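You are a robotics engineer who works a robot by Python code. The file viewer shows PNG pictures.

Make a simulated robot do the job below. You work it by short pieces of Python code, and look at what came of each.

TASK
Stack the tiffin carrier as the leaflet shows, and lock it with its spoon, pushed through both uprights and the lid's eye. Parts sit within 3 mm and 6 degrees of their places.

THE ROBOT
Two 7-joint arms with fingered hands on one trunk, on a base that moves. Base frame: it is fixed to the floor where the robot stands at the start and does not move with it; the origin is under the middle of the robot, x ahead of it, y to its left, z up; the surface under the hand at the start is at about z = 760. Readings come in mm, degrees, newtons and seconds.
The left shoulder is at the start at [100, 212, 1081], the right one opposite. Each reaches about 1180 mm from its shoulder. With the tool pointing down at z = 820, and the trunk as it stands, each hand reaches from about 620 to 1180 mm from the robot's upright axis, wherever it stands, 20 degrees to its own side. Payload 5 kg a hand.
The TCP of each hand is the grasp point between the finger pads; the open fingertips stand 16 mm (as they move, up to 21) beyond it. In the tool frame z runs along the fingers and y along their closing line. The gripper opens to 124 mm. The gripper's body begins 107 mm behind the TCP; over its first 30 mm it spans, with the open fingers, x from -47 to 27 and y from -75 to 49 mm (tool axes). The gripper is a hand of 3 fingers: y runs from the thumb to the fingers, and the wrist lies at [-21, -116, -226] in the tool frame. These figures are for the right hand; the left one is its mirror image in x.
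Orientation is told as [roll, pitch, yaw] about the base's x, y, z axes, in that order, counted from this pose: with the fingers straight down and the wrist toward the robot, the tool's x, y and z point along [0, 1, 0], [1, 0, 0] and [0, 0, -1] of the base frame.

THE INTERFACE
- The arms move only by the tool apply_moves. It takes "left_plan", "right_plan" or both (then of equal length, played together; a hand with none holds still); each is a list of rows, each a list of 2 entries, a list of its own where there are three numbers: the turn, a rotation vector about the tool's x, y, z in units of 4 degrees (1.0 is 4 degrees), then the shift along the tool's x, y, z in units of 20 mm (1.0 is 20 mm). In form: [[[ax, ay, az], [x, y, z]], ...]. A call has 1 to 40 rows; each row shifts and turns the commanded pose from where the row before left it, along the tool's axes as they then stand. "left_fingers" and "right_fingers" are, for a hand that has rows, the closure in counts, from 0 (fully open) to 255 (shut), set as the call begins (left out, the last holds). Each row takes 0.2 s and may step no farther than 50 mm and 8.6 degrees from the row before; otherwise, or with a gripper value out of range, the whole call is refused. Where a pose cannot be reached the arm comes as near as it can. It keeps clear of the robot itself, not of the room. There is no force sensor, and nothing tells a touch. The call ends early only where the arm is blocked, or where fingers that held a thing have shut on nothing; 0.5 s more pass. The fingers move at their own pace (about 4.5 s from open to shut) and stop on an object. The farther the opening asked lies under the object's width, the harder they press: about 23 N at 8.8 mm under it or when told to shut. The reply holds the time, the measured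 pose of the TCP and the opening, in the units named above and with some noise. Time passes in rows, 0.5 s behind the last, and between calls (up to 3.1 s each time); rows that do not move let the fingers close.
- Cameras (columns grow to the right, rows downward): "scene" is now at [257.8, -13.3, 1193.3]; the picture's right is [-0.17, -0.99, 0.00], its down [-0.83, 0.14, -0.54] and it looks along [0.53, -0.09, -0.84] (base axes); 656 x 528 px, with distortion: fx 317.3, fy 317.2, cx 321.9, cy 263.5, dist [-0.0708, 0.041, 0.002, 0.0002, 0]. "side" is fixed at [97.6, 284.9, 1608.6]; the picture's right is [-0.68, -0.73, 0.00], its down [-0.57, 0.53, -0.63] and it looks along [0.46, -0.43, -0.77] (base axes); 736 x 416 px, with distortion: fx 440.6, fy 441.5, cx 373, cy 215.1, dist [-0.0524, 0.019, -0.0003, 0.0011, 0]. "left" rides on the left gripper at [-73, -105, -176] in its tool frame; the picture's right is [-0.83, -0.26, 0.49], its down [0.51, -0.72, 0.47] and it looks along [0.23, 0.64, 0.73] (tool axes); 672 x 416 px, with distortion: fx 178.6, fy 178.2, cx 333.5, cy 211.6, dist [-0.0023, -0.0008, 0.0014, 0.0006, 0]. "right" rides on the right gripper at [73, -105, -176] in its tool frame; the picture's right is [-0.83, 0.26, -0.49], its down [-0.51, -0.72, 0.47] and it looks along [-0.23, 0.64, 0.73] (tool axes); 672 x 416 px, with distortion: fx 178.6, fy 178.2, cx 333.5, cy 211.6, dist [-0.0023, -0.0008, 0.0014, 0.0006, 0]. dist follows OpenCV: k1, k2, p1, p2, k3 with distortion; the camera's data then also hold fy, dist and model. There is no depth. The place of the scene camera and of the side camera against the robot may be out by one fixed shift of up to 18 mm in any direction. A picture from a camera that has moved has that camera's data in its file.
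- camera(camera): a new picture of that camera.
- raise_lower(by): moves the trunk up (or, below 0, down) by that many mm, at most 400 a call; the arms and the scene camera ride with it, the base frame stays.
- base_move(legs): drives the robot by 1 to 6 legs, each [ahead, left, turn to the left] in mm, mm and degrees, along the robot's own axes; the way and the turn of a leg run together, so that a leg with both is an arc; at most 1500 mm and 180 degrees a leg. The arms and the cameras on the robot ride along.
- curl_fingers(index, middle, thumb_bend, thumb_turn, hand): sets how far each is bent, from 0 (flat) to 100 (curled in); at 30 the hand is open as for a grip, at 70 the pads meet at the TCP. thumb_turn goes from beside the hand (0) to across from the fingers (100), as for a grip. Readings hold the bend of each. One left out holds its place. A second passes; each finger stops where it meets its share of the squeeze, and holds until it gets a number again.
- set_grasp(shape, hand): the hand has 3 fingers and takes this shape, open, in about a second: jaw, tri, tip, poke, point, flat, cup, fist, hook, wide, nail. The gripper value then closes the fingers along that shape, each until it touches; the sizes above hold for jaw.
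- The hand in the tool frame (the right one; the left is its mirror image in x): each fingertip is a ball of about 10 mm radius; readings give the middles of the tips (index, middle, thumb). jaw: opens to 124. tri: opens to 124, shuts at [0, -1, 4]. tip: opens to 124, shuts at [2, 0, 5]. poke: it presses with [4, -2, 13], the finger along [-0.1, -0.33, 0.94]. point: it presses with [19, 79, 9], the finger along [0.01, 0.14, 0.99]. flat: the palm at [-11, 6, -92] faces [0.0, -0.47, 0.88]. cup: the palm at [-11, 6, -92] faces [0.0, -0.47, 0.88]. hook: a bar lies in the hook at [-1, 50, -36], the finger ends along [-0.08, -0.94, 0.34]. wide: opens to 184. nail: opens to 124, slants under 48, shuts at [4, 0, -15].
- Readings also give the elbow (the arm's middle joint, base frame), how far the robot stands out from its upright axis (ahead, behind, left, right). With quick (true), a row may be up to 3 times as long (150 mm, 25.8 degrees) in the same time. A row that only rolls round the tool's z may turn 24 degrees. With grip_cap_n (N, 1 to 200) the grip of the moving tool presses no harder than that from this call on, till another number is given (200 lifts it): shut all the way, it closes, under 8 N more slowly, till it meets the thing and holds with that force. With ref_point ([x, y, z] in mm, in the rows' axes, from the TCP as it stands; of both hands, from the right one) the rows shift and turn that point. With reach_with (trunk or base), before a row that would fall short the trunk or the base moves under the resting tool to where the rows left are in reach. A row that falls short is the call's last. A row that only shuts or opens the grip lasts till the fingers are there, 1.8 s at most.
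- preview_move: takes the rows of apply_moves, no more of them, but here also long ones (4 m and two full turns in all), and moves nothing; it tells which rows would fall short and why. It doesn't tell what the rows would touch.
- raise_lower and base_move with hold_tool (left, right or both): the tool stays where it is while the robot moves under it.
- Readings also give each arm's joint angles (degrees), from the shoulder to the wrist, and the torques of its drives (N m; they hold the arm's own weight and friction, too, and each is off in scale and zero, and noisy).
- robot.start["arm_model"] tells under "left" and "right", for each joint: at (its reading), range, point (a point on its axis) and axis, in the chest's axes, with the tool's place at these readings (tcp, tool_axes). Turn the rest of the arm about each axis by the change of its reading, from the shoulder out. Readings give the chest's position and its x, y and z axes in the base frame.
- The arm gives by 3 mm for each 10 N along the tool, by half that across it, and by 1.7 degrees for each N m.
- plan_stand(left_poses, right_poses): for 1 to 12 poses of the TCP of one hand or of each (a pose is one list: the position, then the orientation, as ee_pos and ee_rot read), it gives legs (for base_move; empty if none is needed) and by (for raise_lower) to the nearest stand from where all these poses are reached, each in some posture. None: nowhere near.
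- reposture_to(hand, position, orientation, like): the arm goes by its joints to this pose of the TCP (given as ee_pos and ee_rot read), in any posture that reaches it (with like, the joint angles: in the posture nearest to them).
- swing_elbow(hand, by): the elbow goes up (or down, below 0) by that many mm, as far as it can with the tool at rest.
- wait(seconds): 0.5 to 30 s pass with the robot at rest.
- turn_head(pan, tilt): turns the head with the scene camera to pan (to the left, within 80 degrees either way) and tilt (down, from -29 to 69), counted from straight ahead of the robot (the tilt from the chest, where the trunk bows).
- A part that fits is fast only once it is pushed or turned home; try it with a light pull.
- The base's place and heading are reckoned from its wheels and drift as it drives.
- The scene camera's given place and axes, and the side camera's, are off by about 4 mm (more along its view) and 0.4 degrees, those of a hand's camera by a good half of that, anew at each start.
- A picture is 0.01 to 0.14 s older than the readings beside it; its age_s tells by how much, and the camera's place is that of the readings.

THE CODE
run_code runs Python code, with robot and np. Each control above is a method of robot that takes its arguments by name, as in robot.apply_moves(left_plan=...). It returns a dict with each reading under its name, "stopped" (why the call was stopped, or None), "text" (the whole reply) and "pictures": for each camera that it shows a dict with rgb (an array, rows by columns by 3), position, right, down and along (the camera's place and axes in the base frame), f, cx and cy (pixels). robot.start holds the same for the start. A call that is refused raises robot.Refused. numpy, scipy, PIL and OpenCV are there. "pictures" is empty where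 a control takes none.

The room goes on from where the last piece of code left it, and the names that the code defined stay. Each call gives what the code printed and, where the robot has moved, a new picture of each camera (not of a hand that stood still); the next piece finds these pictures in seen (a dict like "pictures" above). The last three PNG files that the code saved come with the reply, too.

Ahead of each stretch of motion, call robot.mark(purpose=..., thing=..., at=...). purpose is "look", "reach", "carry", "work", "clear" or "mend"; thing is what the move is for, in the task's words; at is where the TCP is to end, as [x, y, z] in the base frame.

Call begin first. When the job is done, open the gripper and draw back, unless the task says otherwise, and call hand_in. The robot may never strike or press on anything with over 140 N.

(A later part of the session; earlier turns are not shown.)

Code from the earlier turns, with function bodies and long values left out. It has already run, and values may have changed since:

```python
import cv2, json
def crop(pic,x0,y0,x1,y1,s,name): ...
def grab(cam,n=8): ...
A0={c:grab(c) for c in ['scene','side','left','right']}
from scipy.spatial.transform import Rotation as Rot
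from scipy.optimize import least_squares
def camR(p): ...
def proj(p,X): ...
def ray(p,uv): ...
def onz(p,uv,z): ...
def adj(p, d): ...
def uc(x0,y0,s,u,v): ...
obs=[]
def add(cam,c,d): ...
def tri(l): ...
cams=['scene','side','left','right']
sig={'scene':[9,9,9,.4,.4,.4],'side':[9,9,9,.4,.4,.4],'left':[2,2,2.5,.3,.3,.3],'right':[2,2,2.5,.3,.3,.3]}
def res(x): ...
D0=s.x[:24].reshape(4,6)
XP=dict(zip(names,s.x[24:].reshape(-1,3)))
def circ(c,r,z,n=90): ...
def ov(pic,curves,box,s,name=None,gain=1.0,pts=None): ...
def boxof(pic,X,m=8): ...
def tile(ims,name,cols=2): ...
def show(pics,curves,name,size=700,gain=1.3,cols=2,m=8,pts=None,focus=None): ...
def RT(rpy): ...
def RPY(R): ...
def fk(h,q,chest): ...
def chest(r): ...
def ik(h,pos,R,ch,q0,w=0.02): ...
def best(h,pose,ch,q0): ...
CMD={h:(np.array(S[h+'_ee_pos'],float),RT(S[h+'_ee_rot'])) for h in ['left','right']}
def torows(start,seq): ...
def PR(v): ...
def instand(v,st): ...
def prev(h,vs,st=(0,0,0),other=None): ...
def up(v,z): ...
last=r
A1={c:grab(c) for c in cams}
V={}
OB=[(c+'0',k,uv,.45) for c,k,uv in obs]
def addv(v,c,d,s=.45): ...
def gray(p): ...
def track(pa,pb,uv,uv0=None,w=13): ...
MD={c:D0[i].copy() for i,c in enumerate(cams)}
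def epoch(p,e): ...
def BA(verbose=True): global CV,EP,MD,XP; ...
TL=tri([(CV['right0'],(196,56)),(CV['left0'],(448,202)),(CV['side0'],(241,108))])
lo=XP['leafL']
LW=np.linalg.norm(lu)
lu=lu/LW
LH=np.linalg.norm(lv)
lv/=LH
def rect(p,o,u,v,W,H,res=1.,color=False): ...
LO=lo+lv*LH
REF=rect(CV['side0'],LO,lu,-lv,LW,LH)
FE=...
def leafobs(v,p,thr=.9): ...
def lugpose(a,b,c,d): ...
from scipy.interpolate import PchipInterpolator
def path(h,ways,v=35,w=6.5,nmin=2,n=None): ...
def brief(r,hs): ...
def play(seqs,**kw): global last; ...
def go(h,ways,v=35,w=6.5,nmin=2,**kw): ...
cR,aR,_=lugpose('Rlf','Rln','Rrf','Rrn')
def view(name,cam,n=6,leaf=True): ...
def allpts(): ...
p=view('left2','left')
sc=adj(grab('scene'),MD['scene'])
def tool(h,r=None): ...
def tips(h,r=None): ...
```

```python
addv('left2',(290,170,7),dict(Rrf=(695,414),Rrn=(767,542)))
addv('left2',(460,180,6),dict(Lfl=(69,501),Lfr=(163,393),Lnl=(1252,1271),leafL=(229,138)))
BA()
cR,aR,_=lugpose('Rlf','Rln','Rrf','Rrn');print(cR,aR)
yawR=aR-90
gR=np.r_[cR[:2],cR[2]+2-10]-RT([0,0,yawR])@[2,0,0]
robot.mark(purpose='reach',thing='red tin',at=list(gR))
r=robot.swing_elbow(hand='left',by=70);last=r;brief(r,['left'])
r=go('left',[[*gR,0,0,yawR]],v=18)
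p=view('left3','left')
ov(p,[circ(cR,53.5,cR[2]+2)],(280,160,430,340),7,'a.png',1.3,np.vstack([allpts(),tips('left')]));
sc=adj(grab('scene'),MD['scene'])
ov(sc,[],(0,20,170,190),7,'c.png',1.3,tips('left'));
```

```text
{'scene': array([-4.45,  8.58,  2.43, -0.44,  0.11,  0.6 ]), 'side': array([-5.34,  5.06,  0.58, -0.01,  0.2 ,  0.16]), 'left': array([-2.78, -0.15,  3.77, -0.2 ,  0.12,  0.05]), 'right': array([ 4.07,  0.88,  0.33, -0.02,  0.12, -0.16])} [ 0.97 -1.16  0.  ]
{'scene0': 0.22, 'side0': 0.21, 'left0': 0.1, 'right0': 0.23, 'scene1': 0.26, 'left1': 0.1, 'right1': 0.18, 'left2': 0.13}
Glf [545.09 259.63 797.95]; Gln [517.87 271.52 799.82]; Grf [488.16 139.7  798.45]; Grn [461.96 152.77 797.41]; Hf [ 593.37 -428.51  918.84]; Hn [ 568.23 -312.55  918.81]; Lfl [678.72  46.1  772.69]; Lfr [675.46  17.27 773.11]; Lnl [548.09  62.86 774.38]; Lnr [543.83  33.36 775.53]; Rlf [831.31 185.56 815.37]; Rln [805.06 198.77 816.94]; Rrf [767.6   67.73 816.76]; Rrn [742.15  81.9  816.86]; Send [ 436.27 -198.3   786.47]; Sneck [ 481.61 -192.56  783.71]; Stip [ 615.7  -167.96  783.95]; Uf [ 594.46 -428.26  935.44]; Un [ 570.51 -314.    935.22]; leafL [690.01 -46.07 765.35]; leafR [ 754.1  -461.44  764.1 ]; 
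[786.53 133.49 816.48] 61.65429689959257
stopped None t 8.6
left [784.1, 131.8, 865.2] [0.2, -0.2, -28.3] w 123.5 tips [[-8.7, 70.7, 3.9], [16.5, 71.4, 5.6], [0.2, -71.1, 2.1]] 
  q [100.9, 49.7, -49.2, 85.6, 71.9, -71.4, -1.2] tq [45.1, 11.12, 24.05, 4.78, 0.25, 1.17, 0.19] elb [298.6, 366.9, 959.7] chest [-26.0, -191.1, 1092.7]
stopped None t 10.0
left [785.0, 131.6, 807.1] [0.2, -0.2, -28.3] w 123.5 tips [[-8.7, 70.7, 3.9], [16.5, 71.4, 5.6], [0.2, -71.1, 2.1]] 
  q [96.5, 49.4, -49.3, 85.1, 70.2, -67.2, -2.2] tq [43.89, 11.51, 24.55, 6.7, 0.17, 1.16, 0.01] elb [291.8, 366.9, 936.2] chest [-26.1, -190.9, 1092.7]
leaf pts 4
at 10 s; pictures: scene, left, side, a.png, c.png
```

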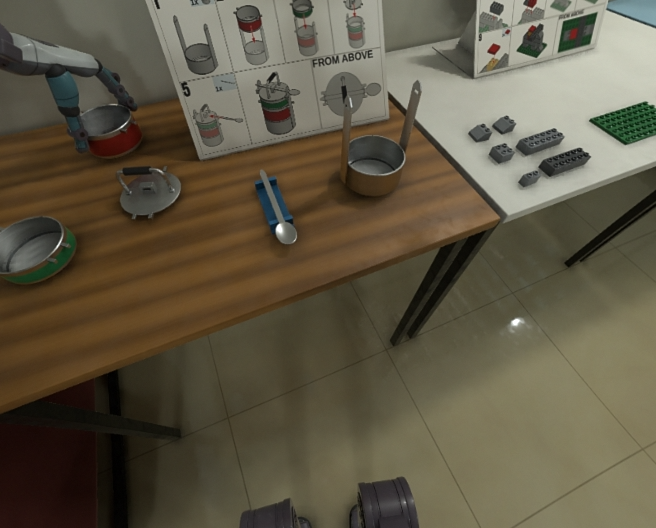

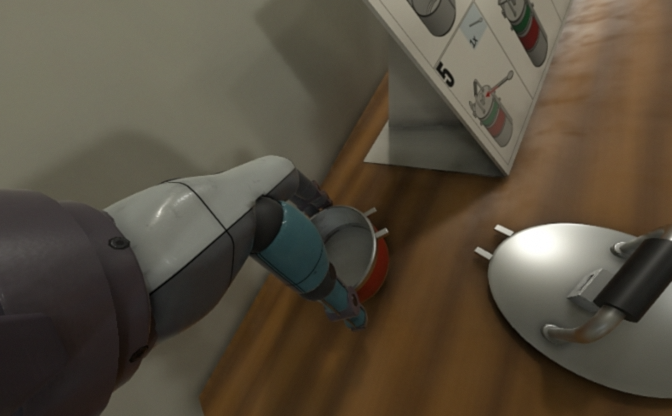

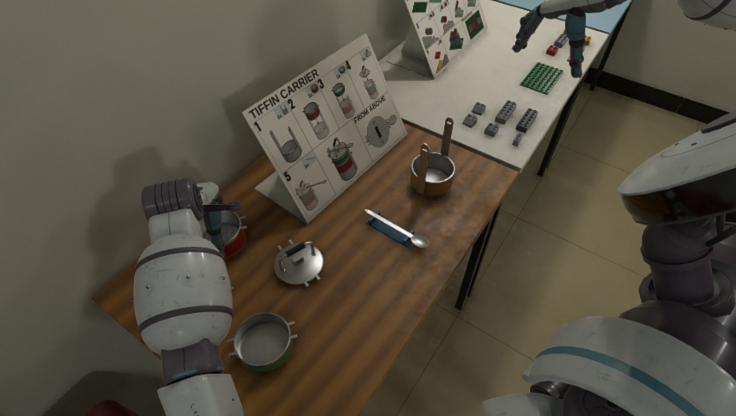

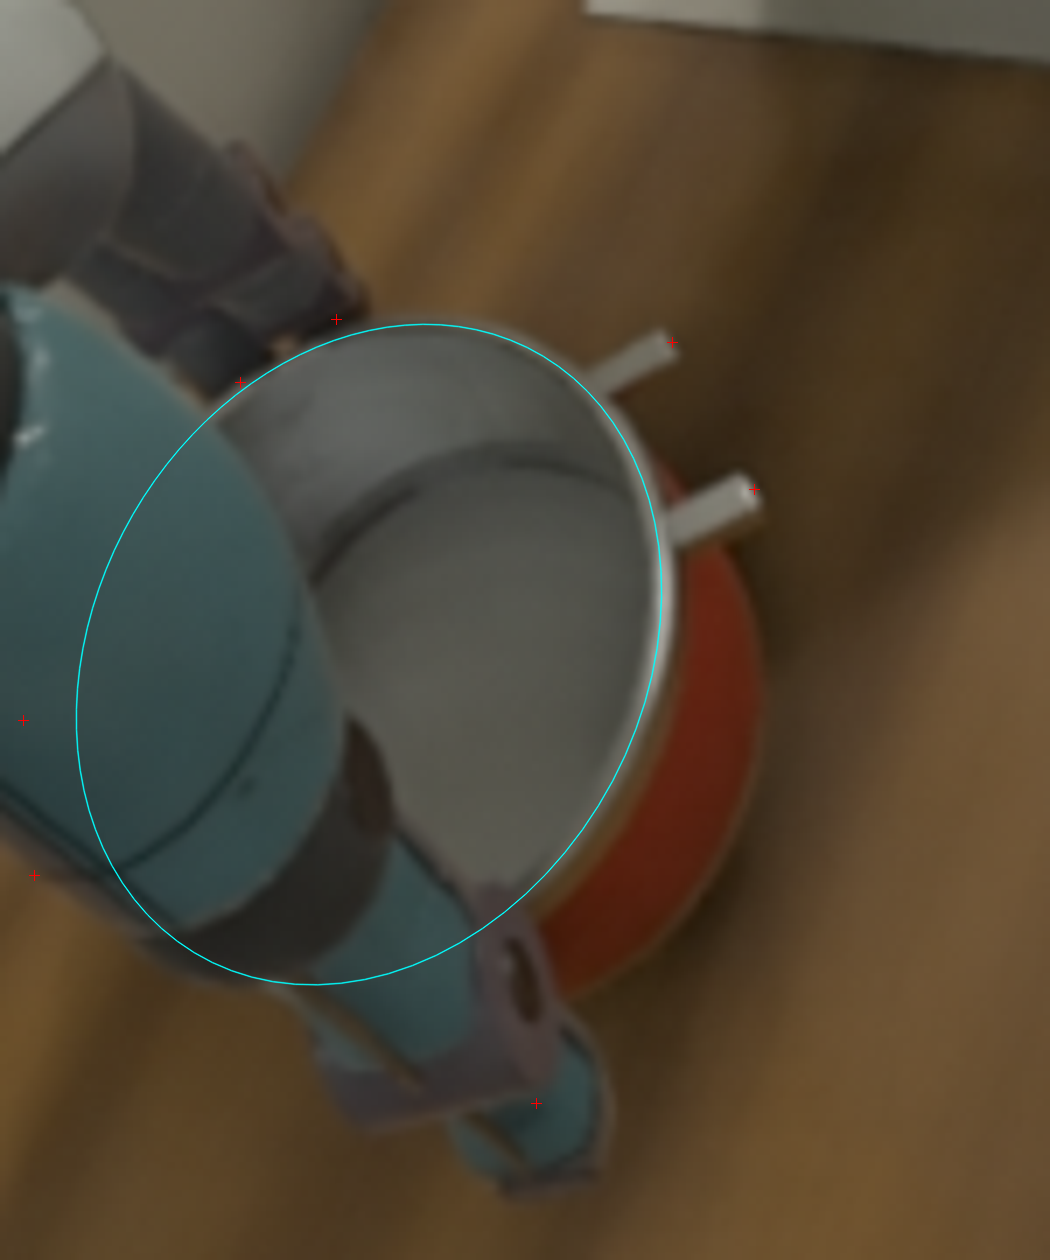

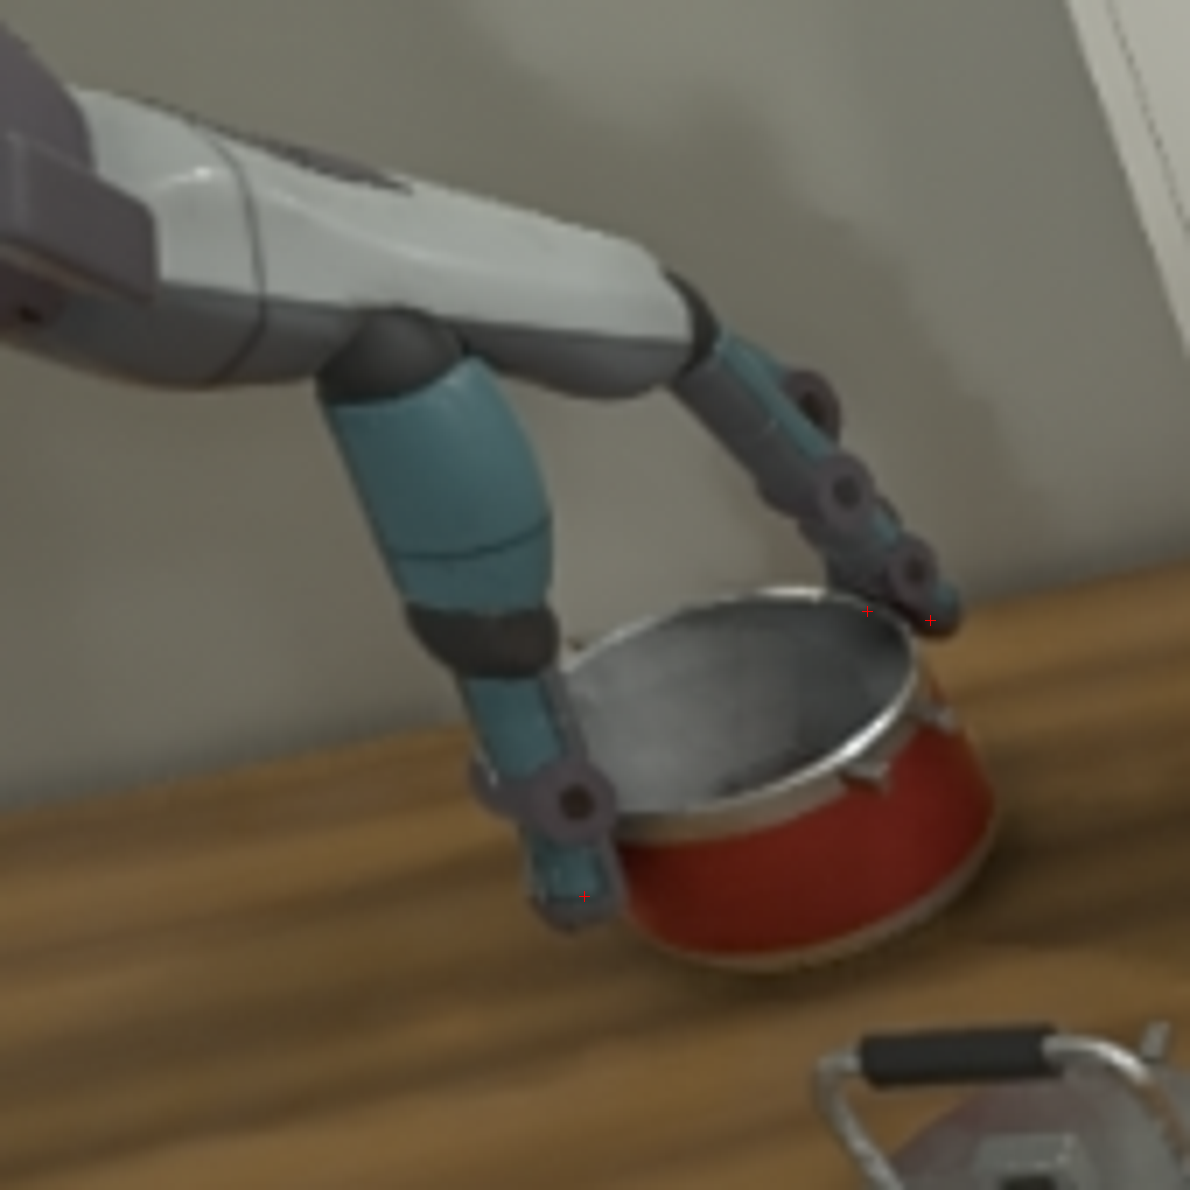

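```python
addv('left3',(280,160,7),dict(Rrf=(671,342),Rrn=(752,487)))
robot.mark(purpose='reach',thing='red tin',at=list(gR))
r=play({'left':[CMD['left']]},left_fingers=255,grip_cap_n=15)
p=adj(grab('left'),MD['left'])
ov(p,[circ(cR,53.5,cR[2]+2)],(280,160,430,340),7,'a.png',1.3,np.vstack([allpts(),tips('left')]));
sc=adj(grab('scene'),MD['scene'])
ov(sc,[circ(cR,53.5,cR[2]+2)],(0,20,170,190),7,'c.png',1.3,tips('left'));
```

```text
stopped None t 11.9
left [786.3, 131.6, 809.2] [0.2, -0.2, -28.3] w 106.3 tips [[-8.9, 59.3, 4.7], [16.2, 59.6, 4.2], [0.4, -66.7, 4.1]] 
  q [96.5, 49.4, -49.3, 85.1, 70.2, -67.2, -2.1] tq [44.28, 12.49, 21.6, 4.47, 0.4, 0.92, 0.02] elb [291.8, 366.9, 936.2] chest [-26.2, -191.1, 1092.8]
Traceback (most recent call last):
  File "code16", line 6, in <module>
    ov(p,[circ(cR,53.5,cR[2]+2)],(280,160,430,340),7,'a.png',1.3,np.vstack([allpts(),tips('left')]));
    ~~^^^^^^^^^^^^^^^^^^^^^^^^^^^^^^^^^^^^^^^^^^^^^^^^^^^^^^^^^^^^^^^^^^^^^^^^^^^^^^^^^^^^^^^^^^^^^^
  File "code5", line 14, in ov
    cv2.drawMarker(im,(int(round(u)),int(round(v))),(255,0,0),cv2.MARKER_CROSS,10,1)
    ~~~~~~~~~~~~~~^^^^^^^^^^^^^^^^^^^^^^^^^^^^^^^^^^^^^^^^^^^^^^^^^^^^^^^^^^^^^^^^^^
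cv2.error: OpenCV(4.12.0) :-1: error: (-5:Bad argument) in function 'drawMarker'
> Overload resolution failed:
>  - Can't parse 'position'. Sequence item with index 0 has a wrong type
>  - Can't parse 'position'. Sequence item with index 0 has a wrong type
at 12 s; pictures: scene, left, side
```

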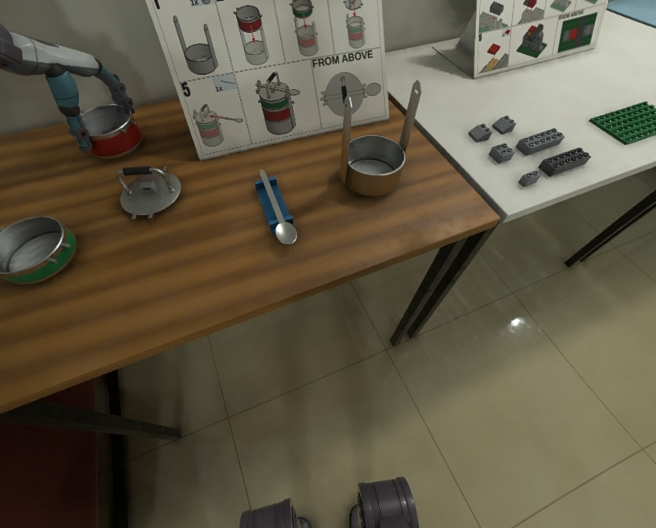

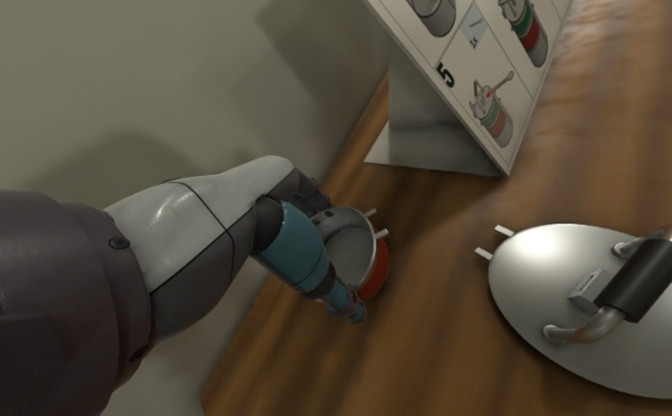

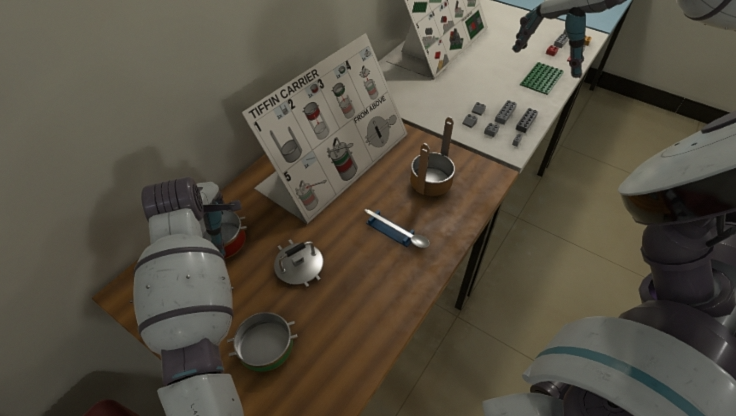

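```python
_ov=ov
def ov(pic,curves,box,s,name=None,gain=1.0,pts=None):
    if pts is not None:
        pts=np.atleast_2d(pts);uv=proj(pic,pts);pts=pts[(np.abs(uv).max(1)<2000)&((pts-pic['position'])@pic['along']>10)]
        if len(pts)==0: pts=None
    return _ov(pic,curves,box,s,name,gain,pts)
print(V['left3']['pic']['position'],seen['left']['position'],CMD['left'][0]+CMD['left'][1]@[-73,-105,-176])
ov(p,[circ(cR,53.5,cR[2]+2)],(280,160,430,340),7,'a.png',1.3,np.vstack([allpts(),tips('left')]));
sc=adj(grab('scene'),MD['scene'])
ov(sc,[circ(cR,53.5,cR[2]+2)],(0,20,170,190),7,'c.png',1.3,tips('left'));
print(track(CV['left3'],p,[(497,228),(477,250),(505,175),(375,209),(387,230)])-np.array([(497,228),(477,250),(505,175),(375,209),(387,230)]))
```

```text
[658.9 116.6 982.2] [657.3 115.8 984.3] [658.51 117.34 984.48]
[[ 0.18  0.42]
 [ 0.21  0.4 ]
 [ 0.23  0.35]
 [-0.11  0.93]
 [ 0.11  0.78]]
at 12 s; pictures: a.png, c.png
```

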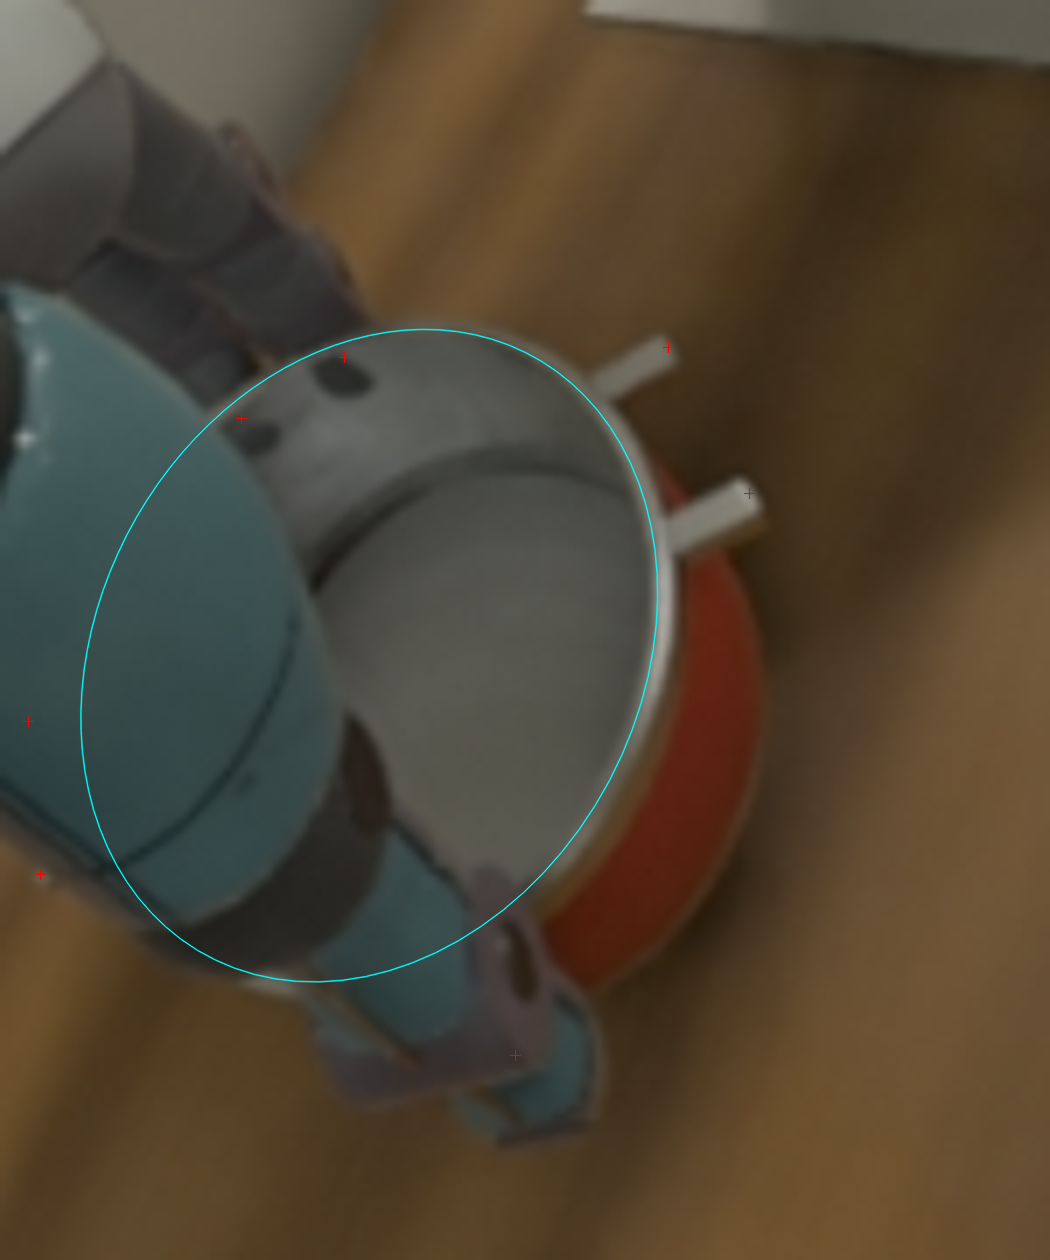

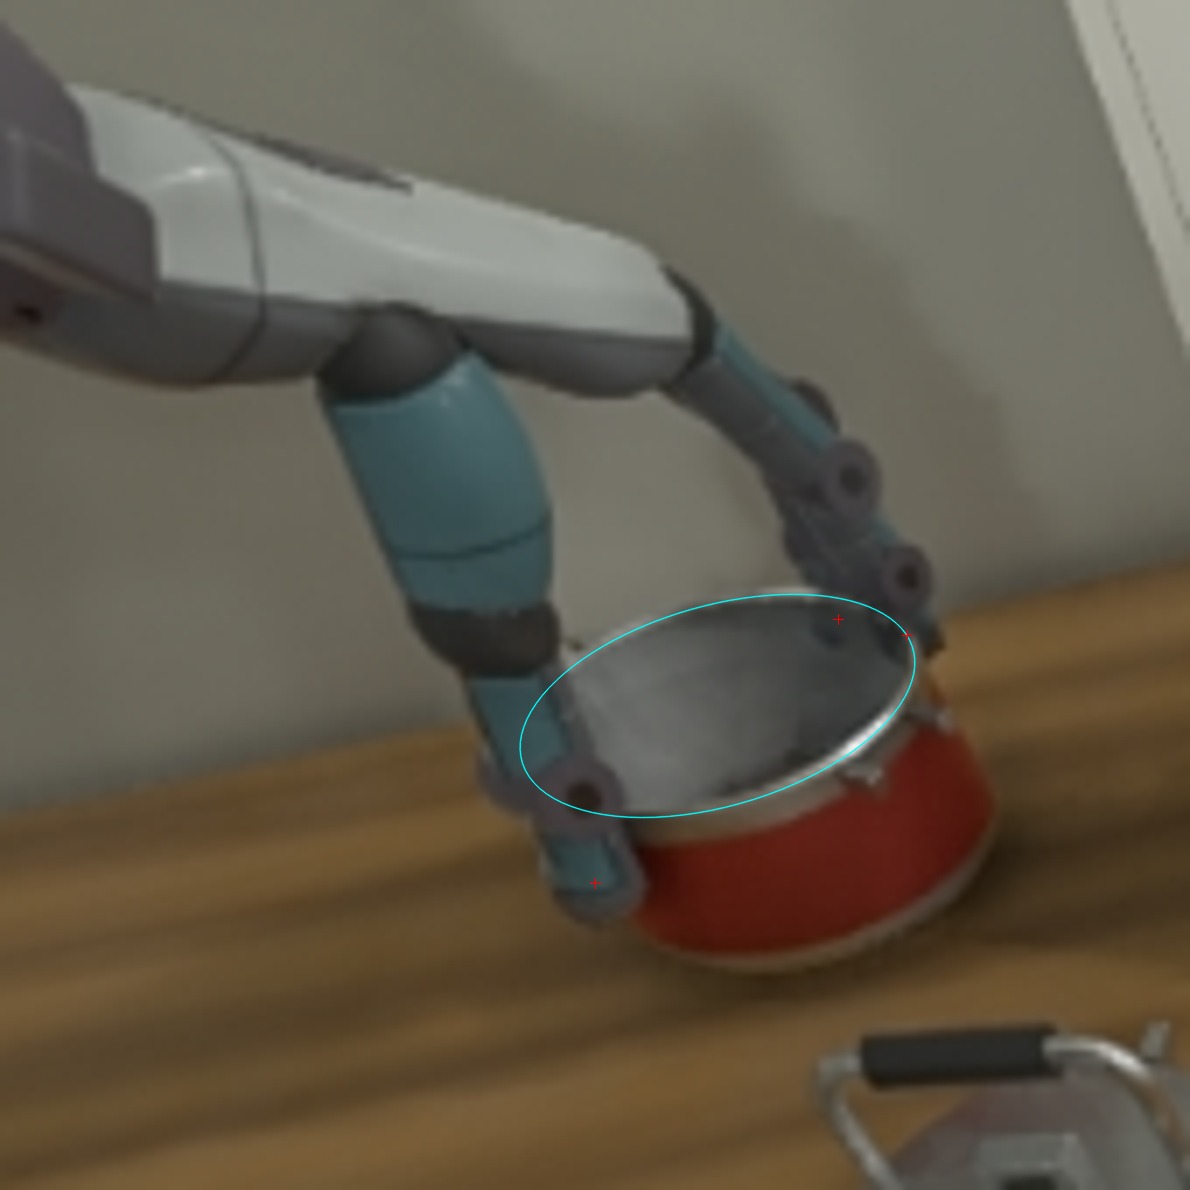

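```python
heldR=p
import inspect
LOG=[]
_play=play
def play(seqs,**kw):
    r=_play(seqs,**kw)
    for h in seqs: LOG.append((h,CMD[h],tool(h,r))); print('  meas-cmd',tool(h,r)[0]-CMD[h][0],np.array(r[h+'_ee_rot'])-RPY(CMD[h][1]))
    return r
cB,aB,_=lugpose('Un','Hn','Uf','Hf');yawB=aB-90;print(cB,yawB)
hR=np.r_[cB[:2],1000]-RT([0,0,yawB])@[2.5,-1.5,0]
robot.mark(purpose='carry',thing='red tin',at=[hR[0],hR[1],860])
r=go('left',[[775,130,870,0,0,yawR+2],[655,45,962,0,0,-14],[597,-170,1003,0,0,3],[*hR,0,0,yawB]],v=35)
p=view('left4','left');sc=view('scene4','scene');rc=view('right4','right');sd=adj(grab('side'),MD['side'])
ov(p,[],(280,160,440,340),7,'a.png',1.3,allpts());
ov(sc,[],(310,20,470,210),6,'b.png',1.3,allpts());
ov(rc,[],(150,90,300,250),7,'c.png',1.3,allpts());
```

```text
[ 581.64 -370.83  927.08] 12.035585546568655
stopped None t 17.4
left [582.6, -374.0, 999.8] [-0.1, -0.2, 11.8] w 106.1 tips [[-8.4, 57.7, 4.9], [14.4, 57.9, 4.4], [0.4, -66.7, 4.1]] 
  q [139.8, 9.7, -86.2, 102.1, 67.7, -101.4, 100.5] tq [45.62, 0.96, 24.0, -5.8, -1.71, -0.21, -0.14] elb [456.6, 65.2, 1195.5] chest [-26.0, -191.2, 1092.2]
  meas-cmd [-1.03 -1.04 -0.2 ] [-0.1  -0.2  -0.24]
leaf pts 5
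leaf pts 10
leaf pts 4
at 17 s; pictures: scene, left, side, a.png, b.png, c.png
```

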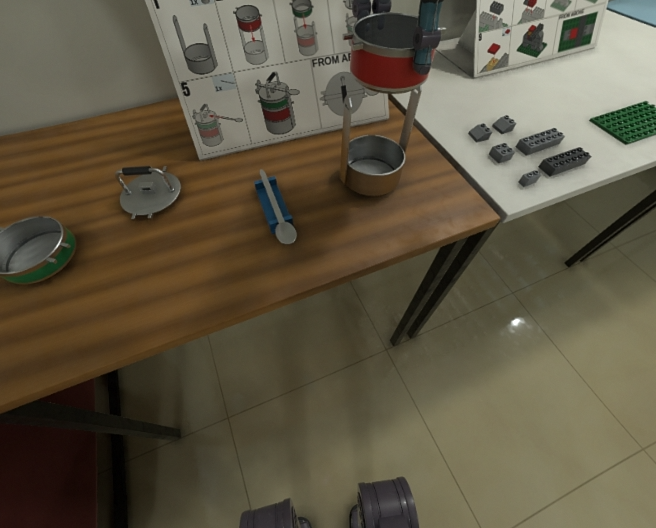

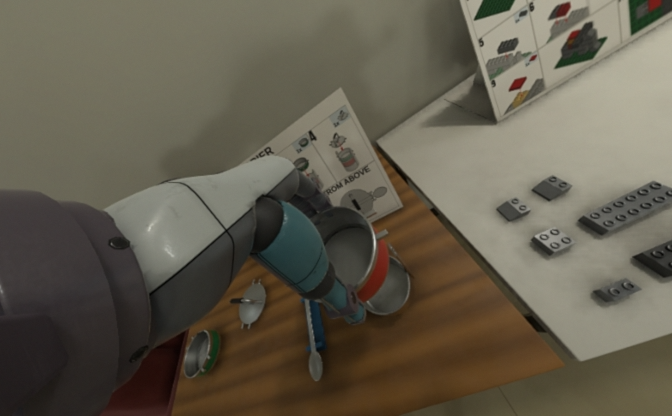

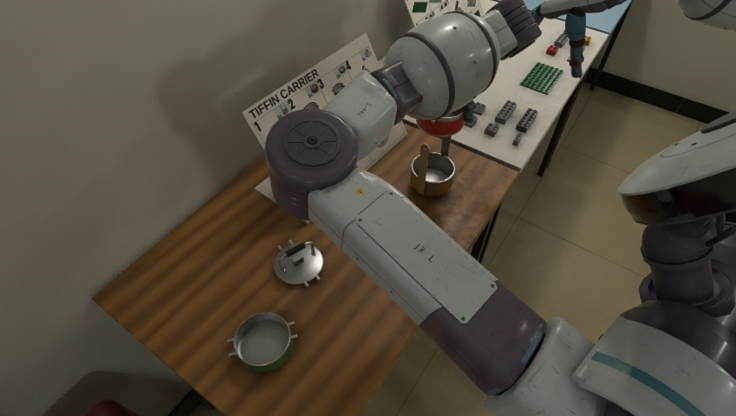

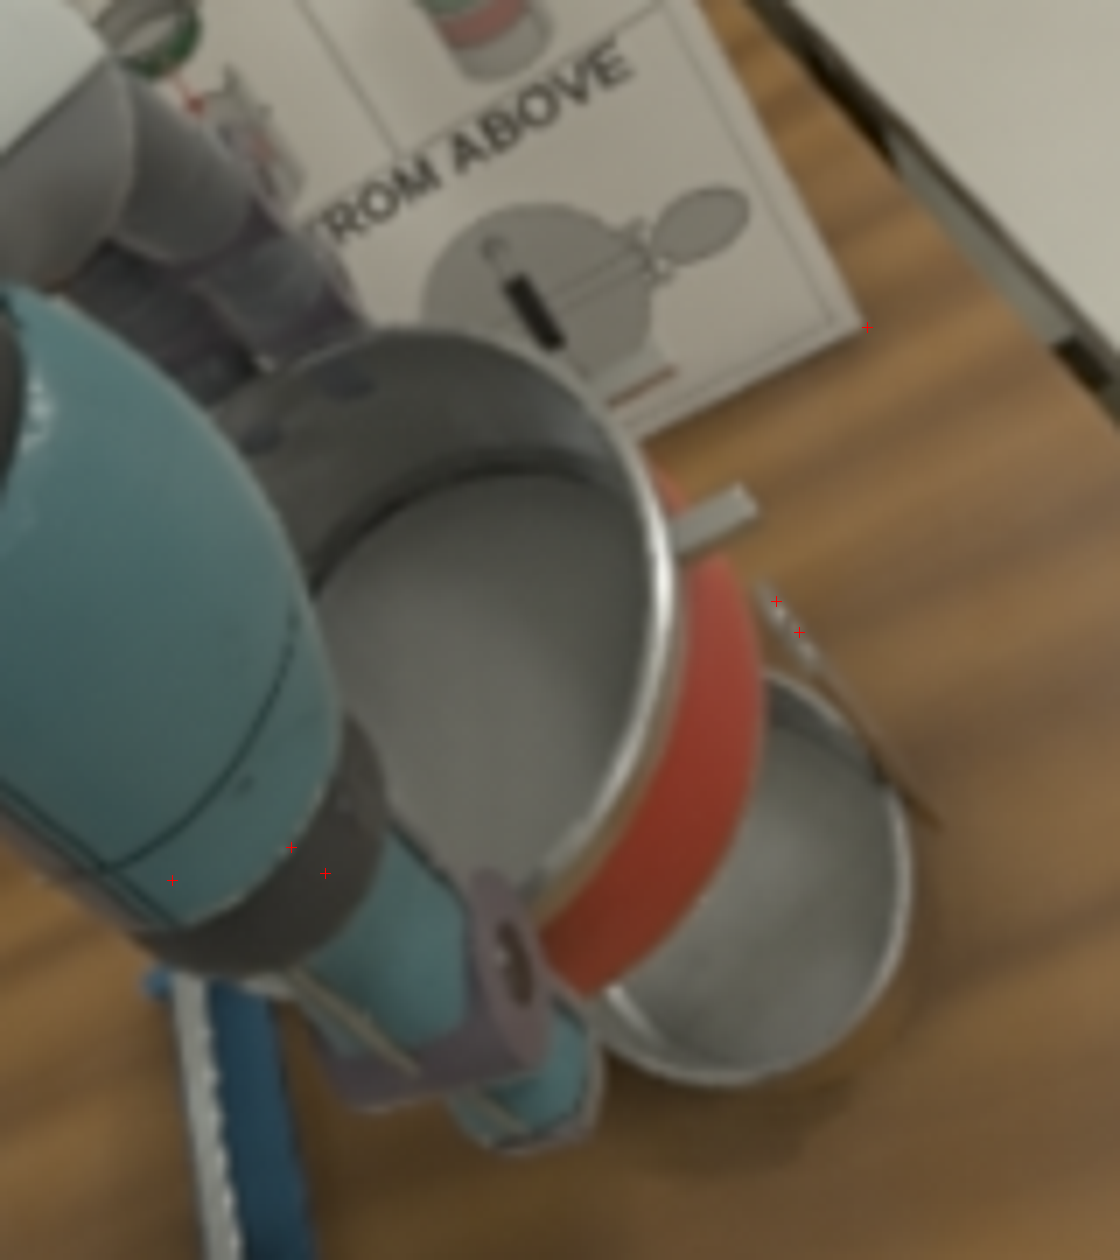

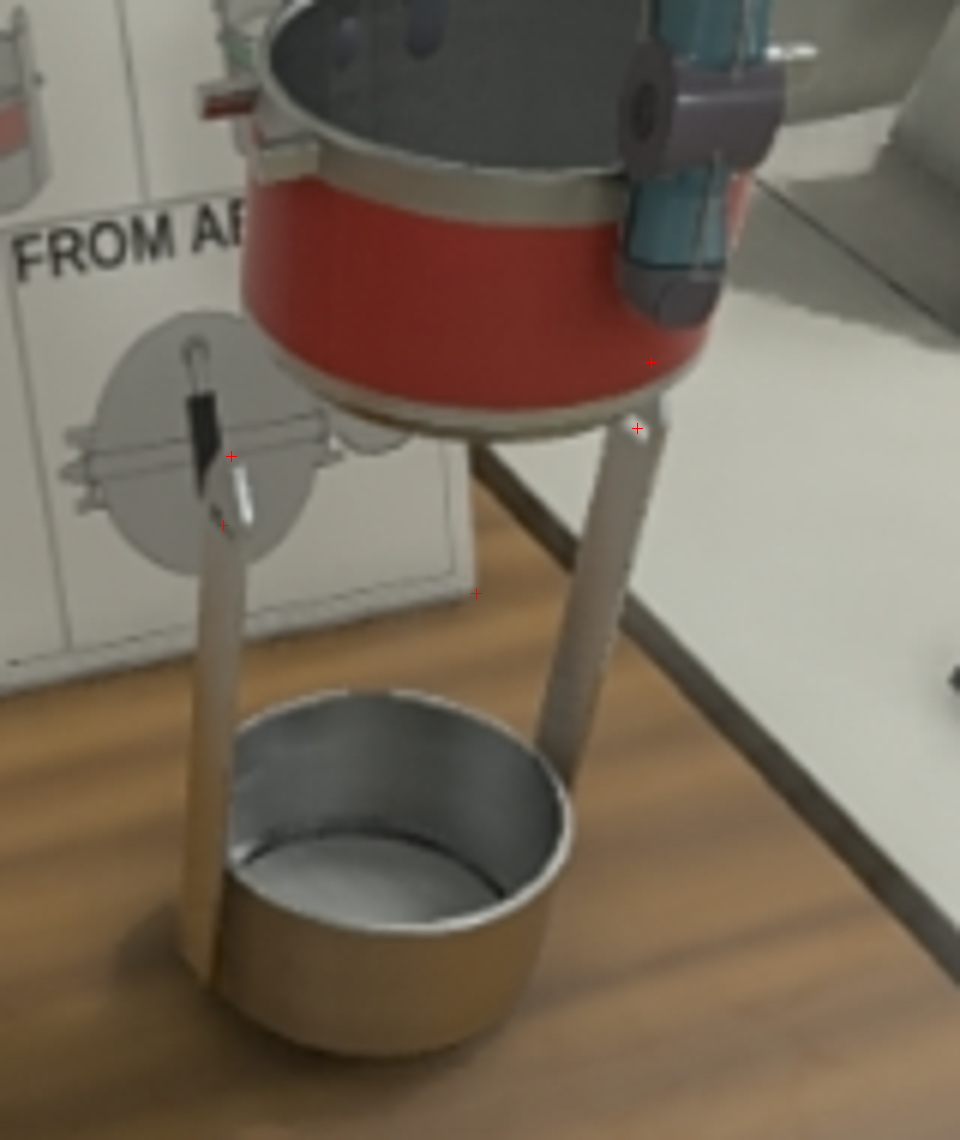

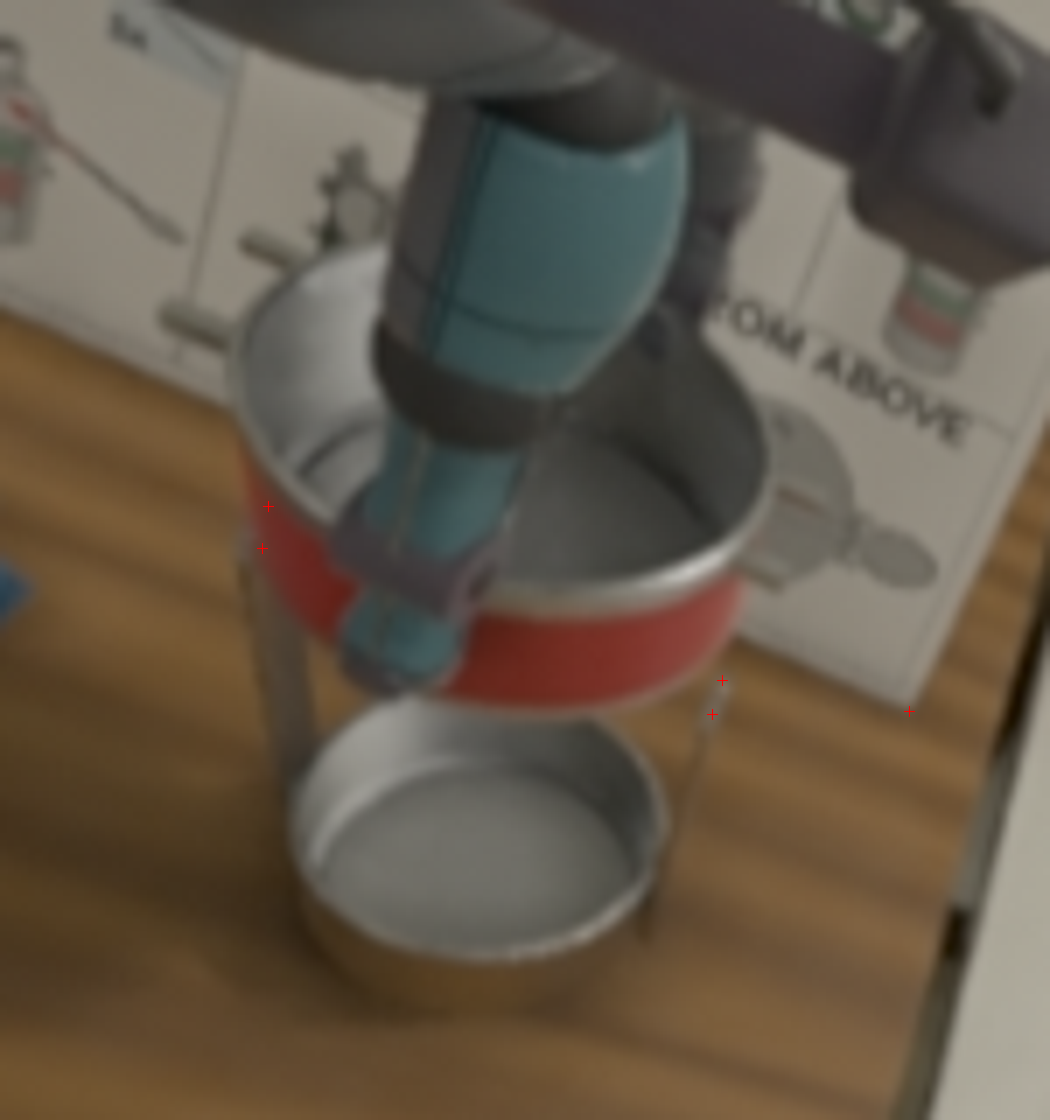

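```python
from scipy.ndimage import map_coordinates, gaussian_filter1d
def chan(p,kind):
    a=np.asarray(p['rgb']).astype(float)
    if kind=='red': return a[...,0]-a[...,1]
    if kind=='green': return a[...,1]-a[...,0]
    if kind=='blue': return a[...,2]-.75*a[...,0]
    return a.mean(2)
def snap(p,X,T,kind='gray',mode='ridge',rng=2.5,thr=3):
    # X points, T tangents; returns observed uv, normal, strength
    uv=proj(p,X);t=proj(p,X+.5*T)-uv;t/=np.linalg.norm(t,axis=1,keepdims=True);n=np.c_[t[:,1],-t[:,0]]
    I=chan(p,kind);s=np.arange(-rng-1.5,rng+1.51,.1);out=[]
    for i in range(len(X)):
        if not(3<uv[i,0]<I.shape[1]-4 and 3<uv[i,1]<I.shape[0]-4): continue
        pr=np.mean([map_coordinates(I,(uv[i]+k*t[i]+s[:,None]*n[i]).T[::-1],order=1) for k in(-1,-.5,0,.5,1)],0)
        g={'ridge':-gaussian_filter1d(pr,7,order=2)*100,'edge':np.abs(gaussian_filter1d(pr,5,order=1))*10,'+':gaussian_filter1d(pr,5,order=1)*10,'-':-gaussian_filter1d(pr,5,order=1)*10}[mode][15:-15]
        j=g.argmax()
        if 0<j<len(g)-1 and g[j]>thr: out.append((i,*(uv[i]+s[15+j]*n[i]),*n[i],g[j]))
    return np.array(out).reshape(-1,6)
def cpts(c,r,ang,tilt=(0,0),dz=0):
    a=np.radians(ang);R=Rot.from_rotvec(np.radians([tilt[0],tilt[1],0])).as_matrix()
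    return np.asarray(c)+np.c_[r*np.cos(a),r*np.sin(a),np.full(len(a),dz)]@R.T,np.c_[-np.sin(a),np.cos(a),0*a]@R.T
def drawuv(im,box,s,uv,col=(255,0,0)):
    for u,v in (np.array(uv).reshape(-1,2)+.5-box[:2])*s-.5: cv2.circle(im,(int(round(u)),int(round(v))),2,col,-1)
for a,b in [('scene1','scene4'),('right1','right4')]:
    for v,k,uv,s_ in list(OB):
        if v==a and k in('Stip','Send','Sneck','leafL','leafR','Lnl','Lnr','Grf','Grn'):
            n=track(CV[a],CV[b],uv)[0];print(b,k,n-uv)
addv('left4',(280,160,7),dict(leafR=(863,325),Uf=(771,602)))
BA(False)
rim0=np.array([581.5,-370.5,817.]);ang=np.arange(0,360,6.)
ER={};ims=[]
for v in ['scene0','scene1','side0','right0','right1','left4']:
    X,T=cpts(rim0,53.5,ang);e=snap(CV[v],X,T,'gray','ridge',2.5,8);ER[v]=e
    b=boxof(CV[v],X,6);s_=int(450/max(b[2]-b[0],b[3]-b[1]));im=ov(CV[v],[X],b,s_,gain=1.3);drawuv(im,np.array(b),s_,e[:,1:3]);ims.append(im)
tile(ims,'a.png',3)
```

```text
scene4 Stip [-0.4  -0.52]
scene4 Sneck [-7.04 84.48]
scene4 Send [-61.85 -89.87]
scene4 leafR [-0.02 -0.22]
scene4 leafL [-0.68 -0.12]
scene4 Lnl [-0.68  0.05]
scene4 Lnr [-0.63 -0.02]
scene4 Grf [-0.8  -0.08]
scene4 Grn [-0.66  0.09]
right4 Stip [ 0.15 -0.68]
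right4 Sneck [-0.78 -0.52]
right4 Send [  22.   -126.39]
right4 leafR [-0.19  0.22]
at 17 s; pictures: a.png
```

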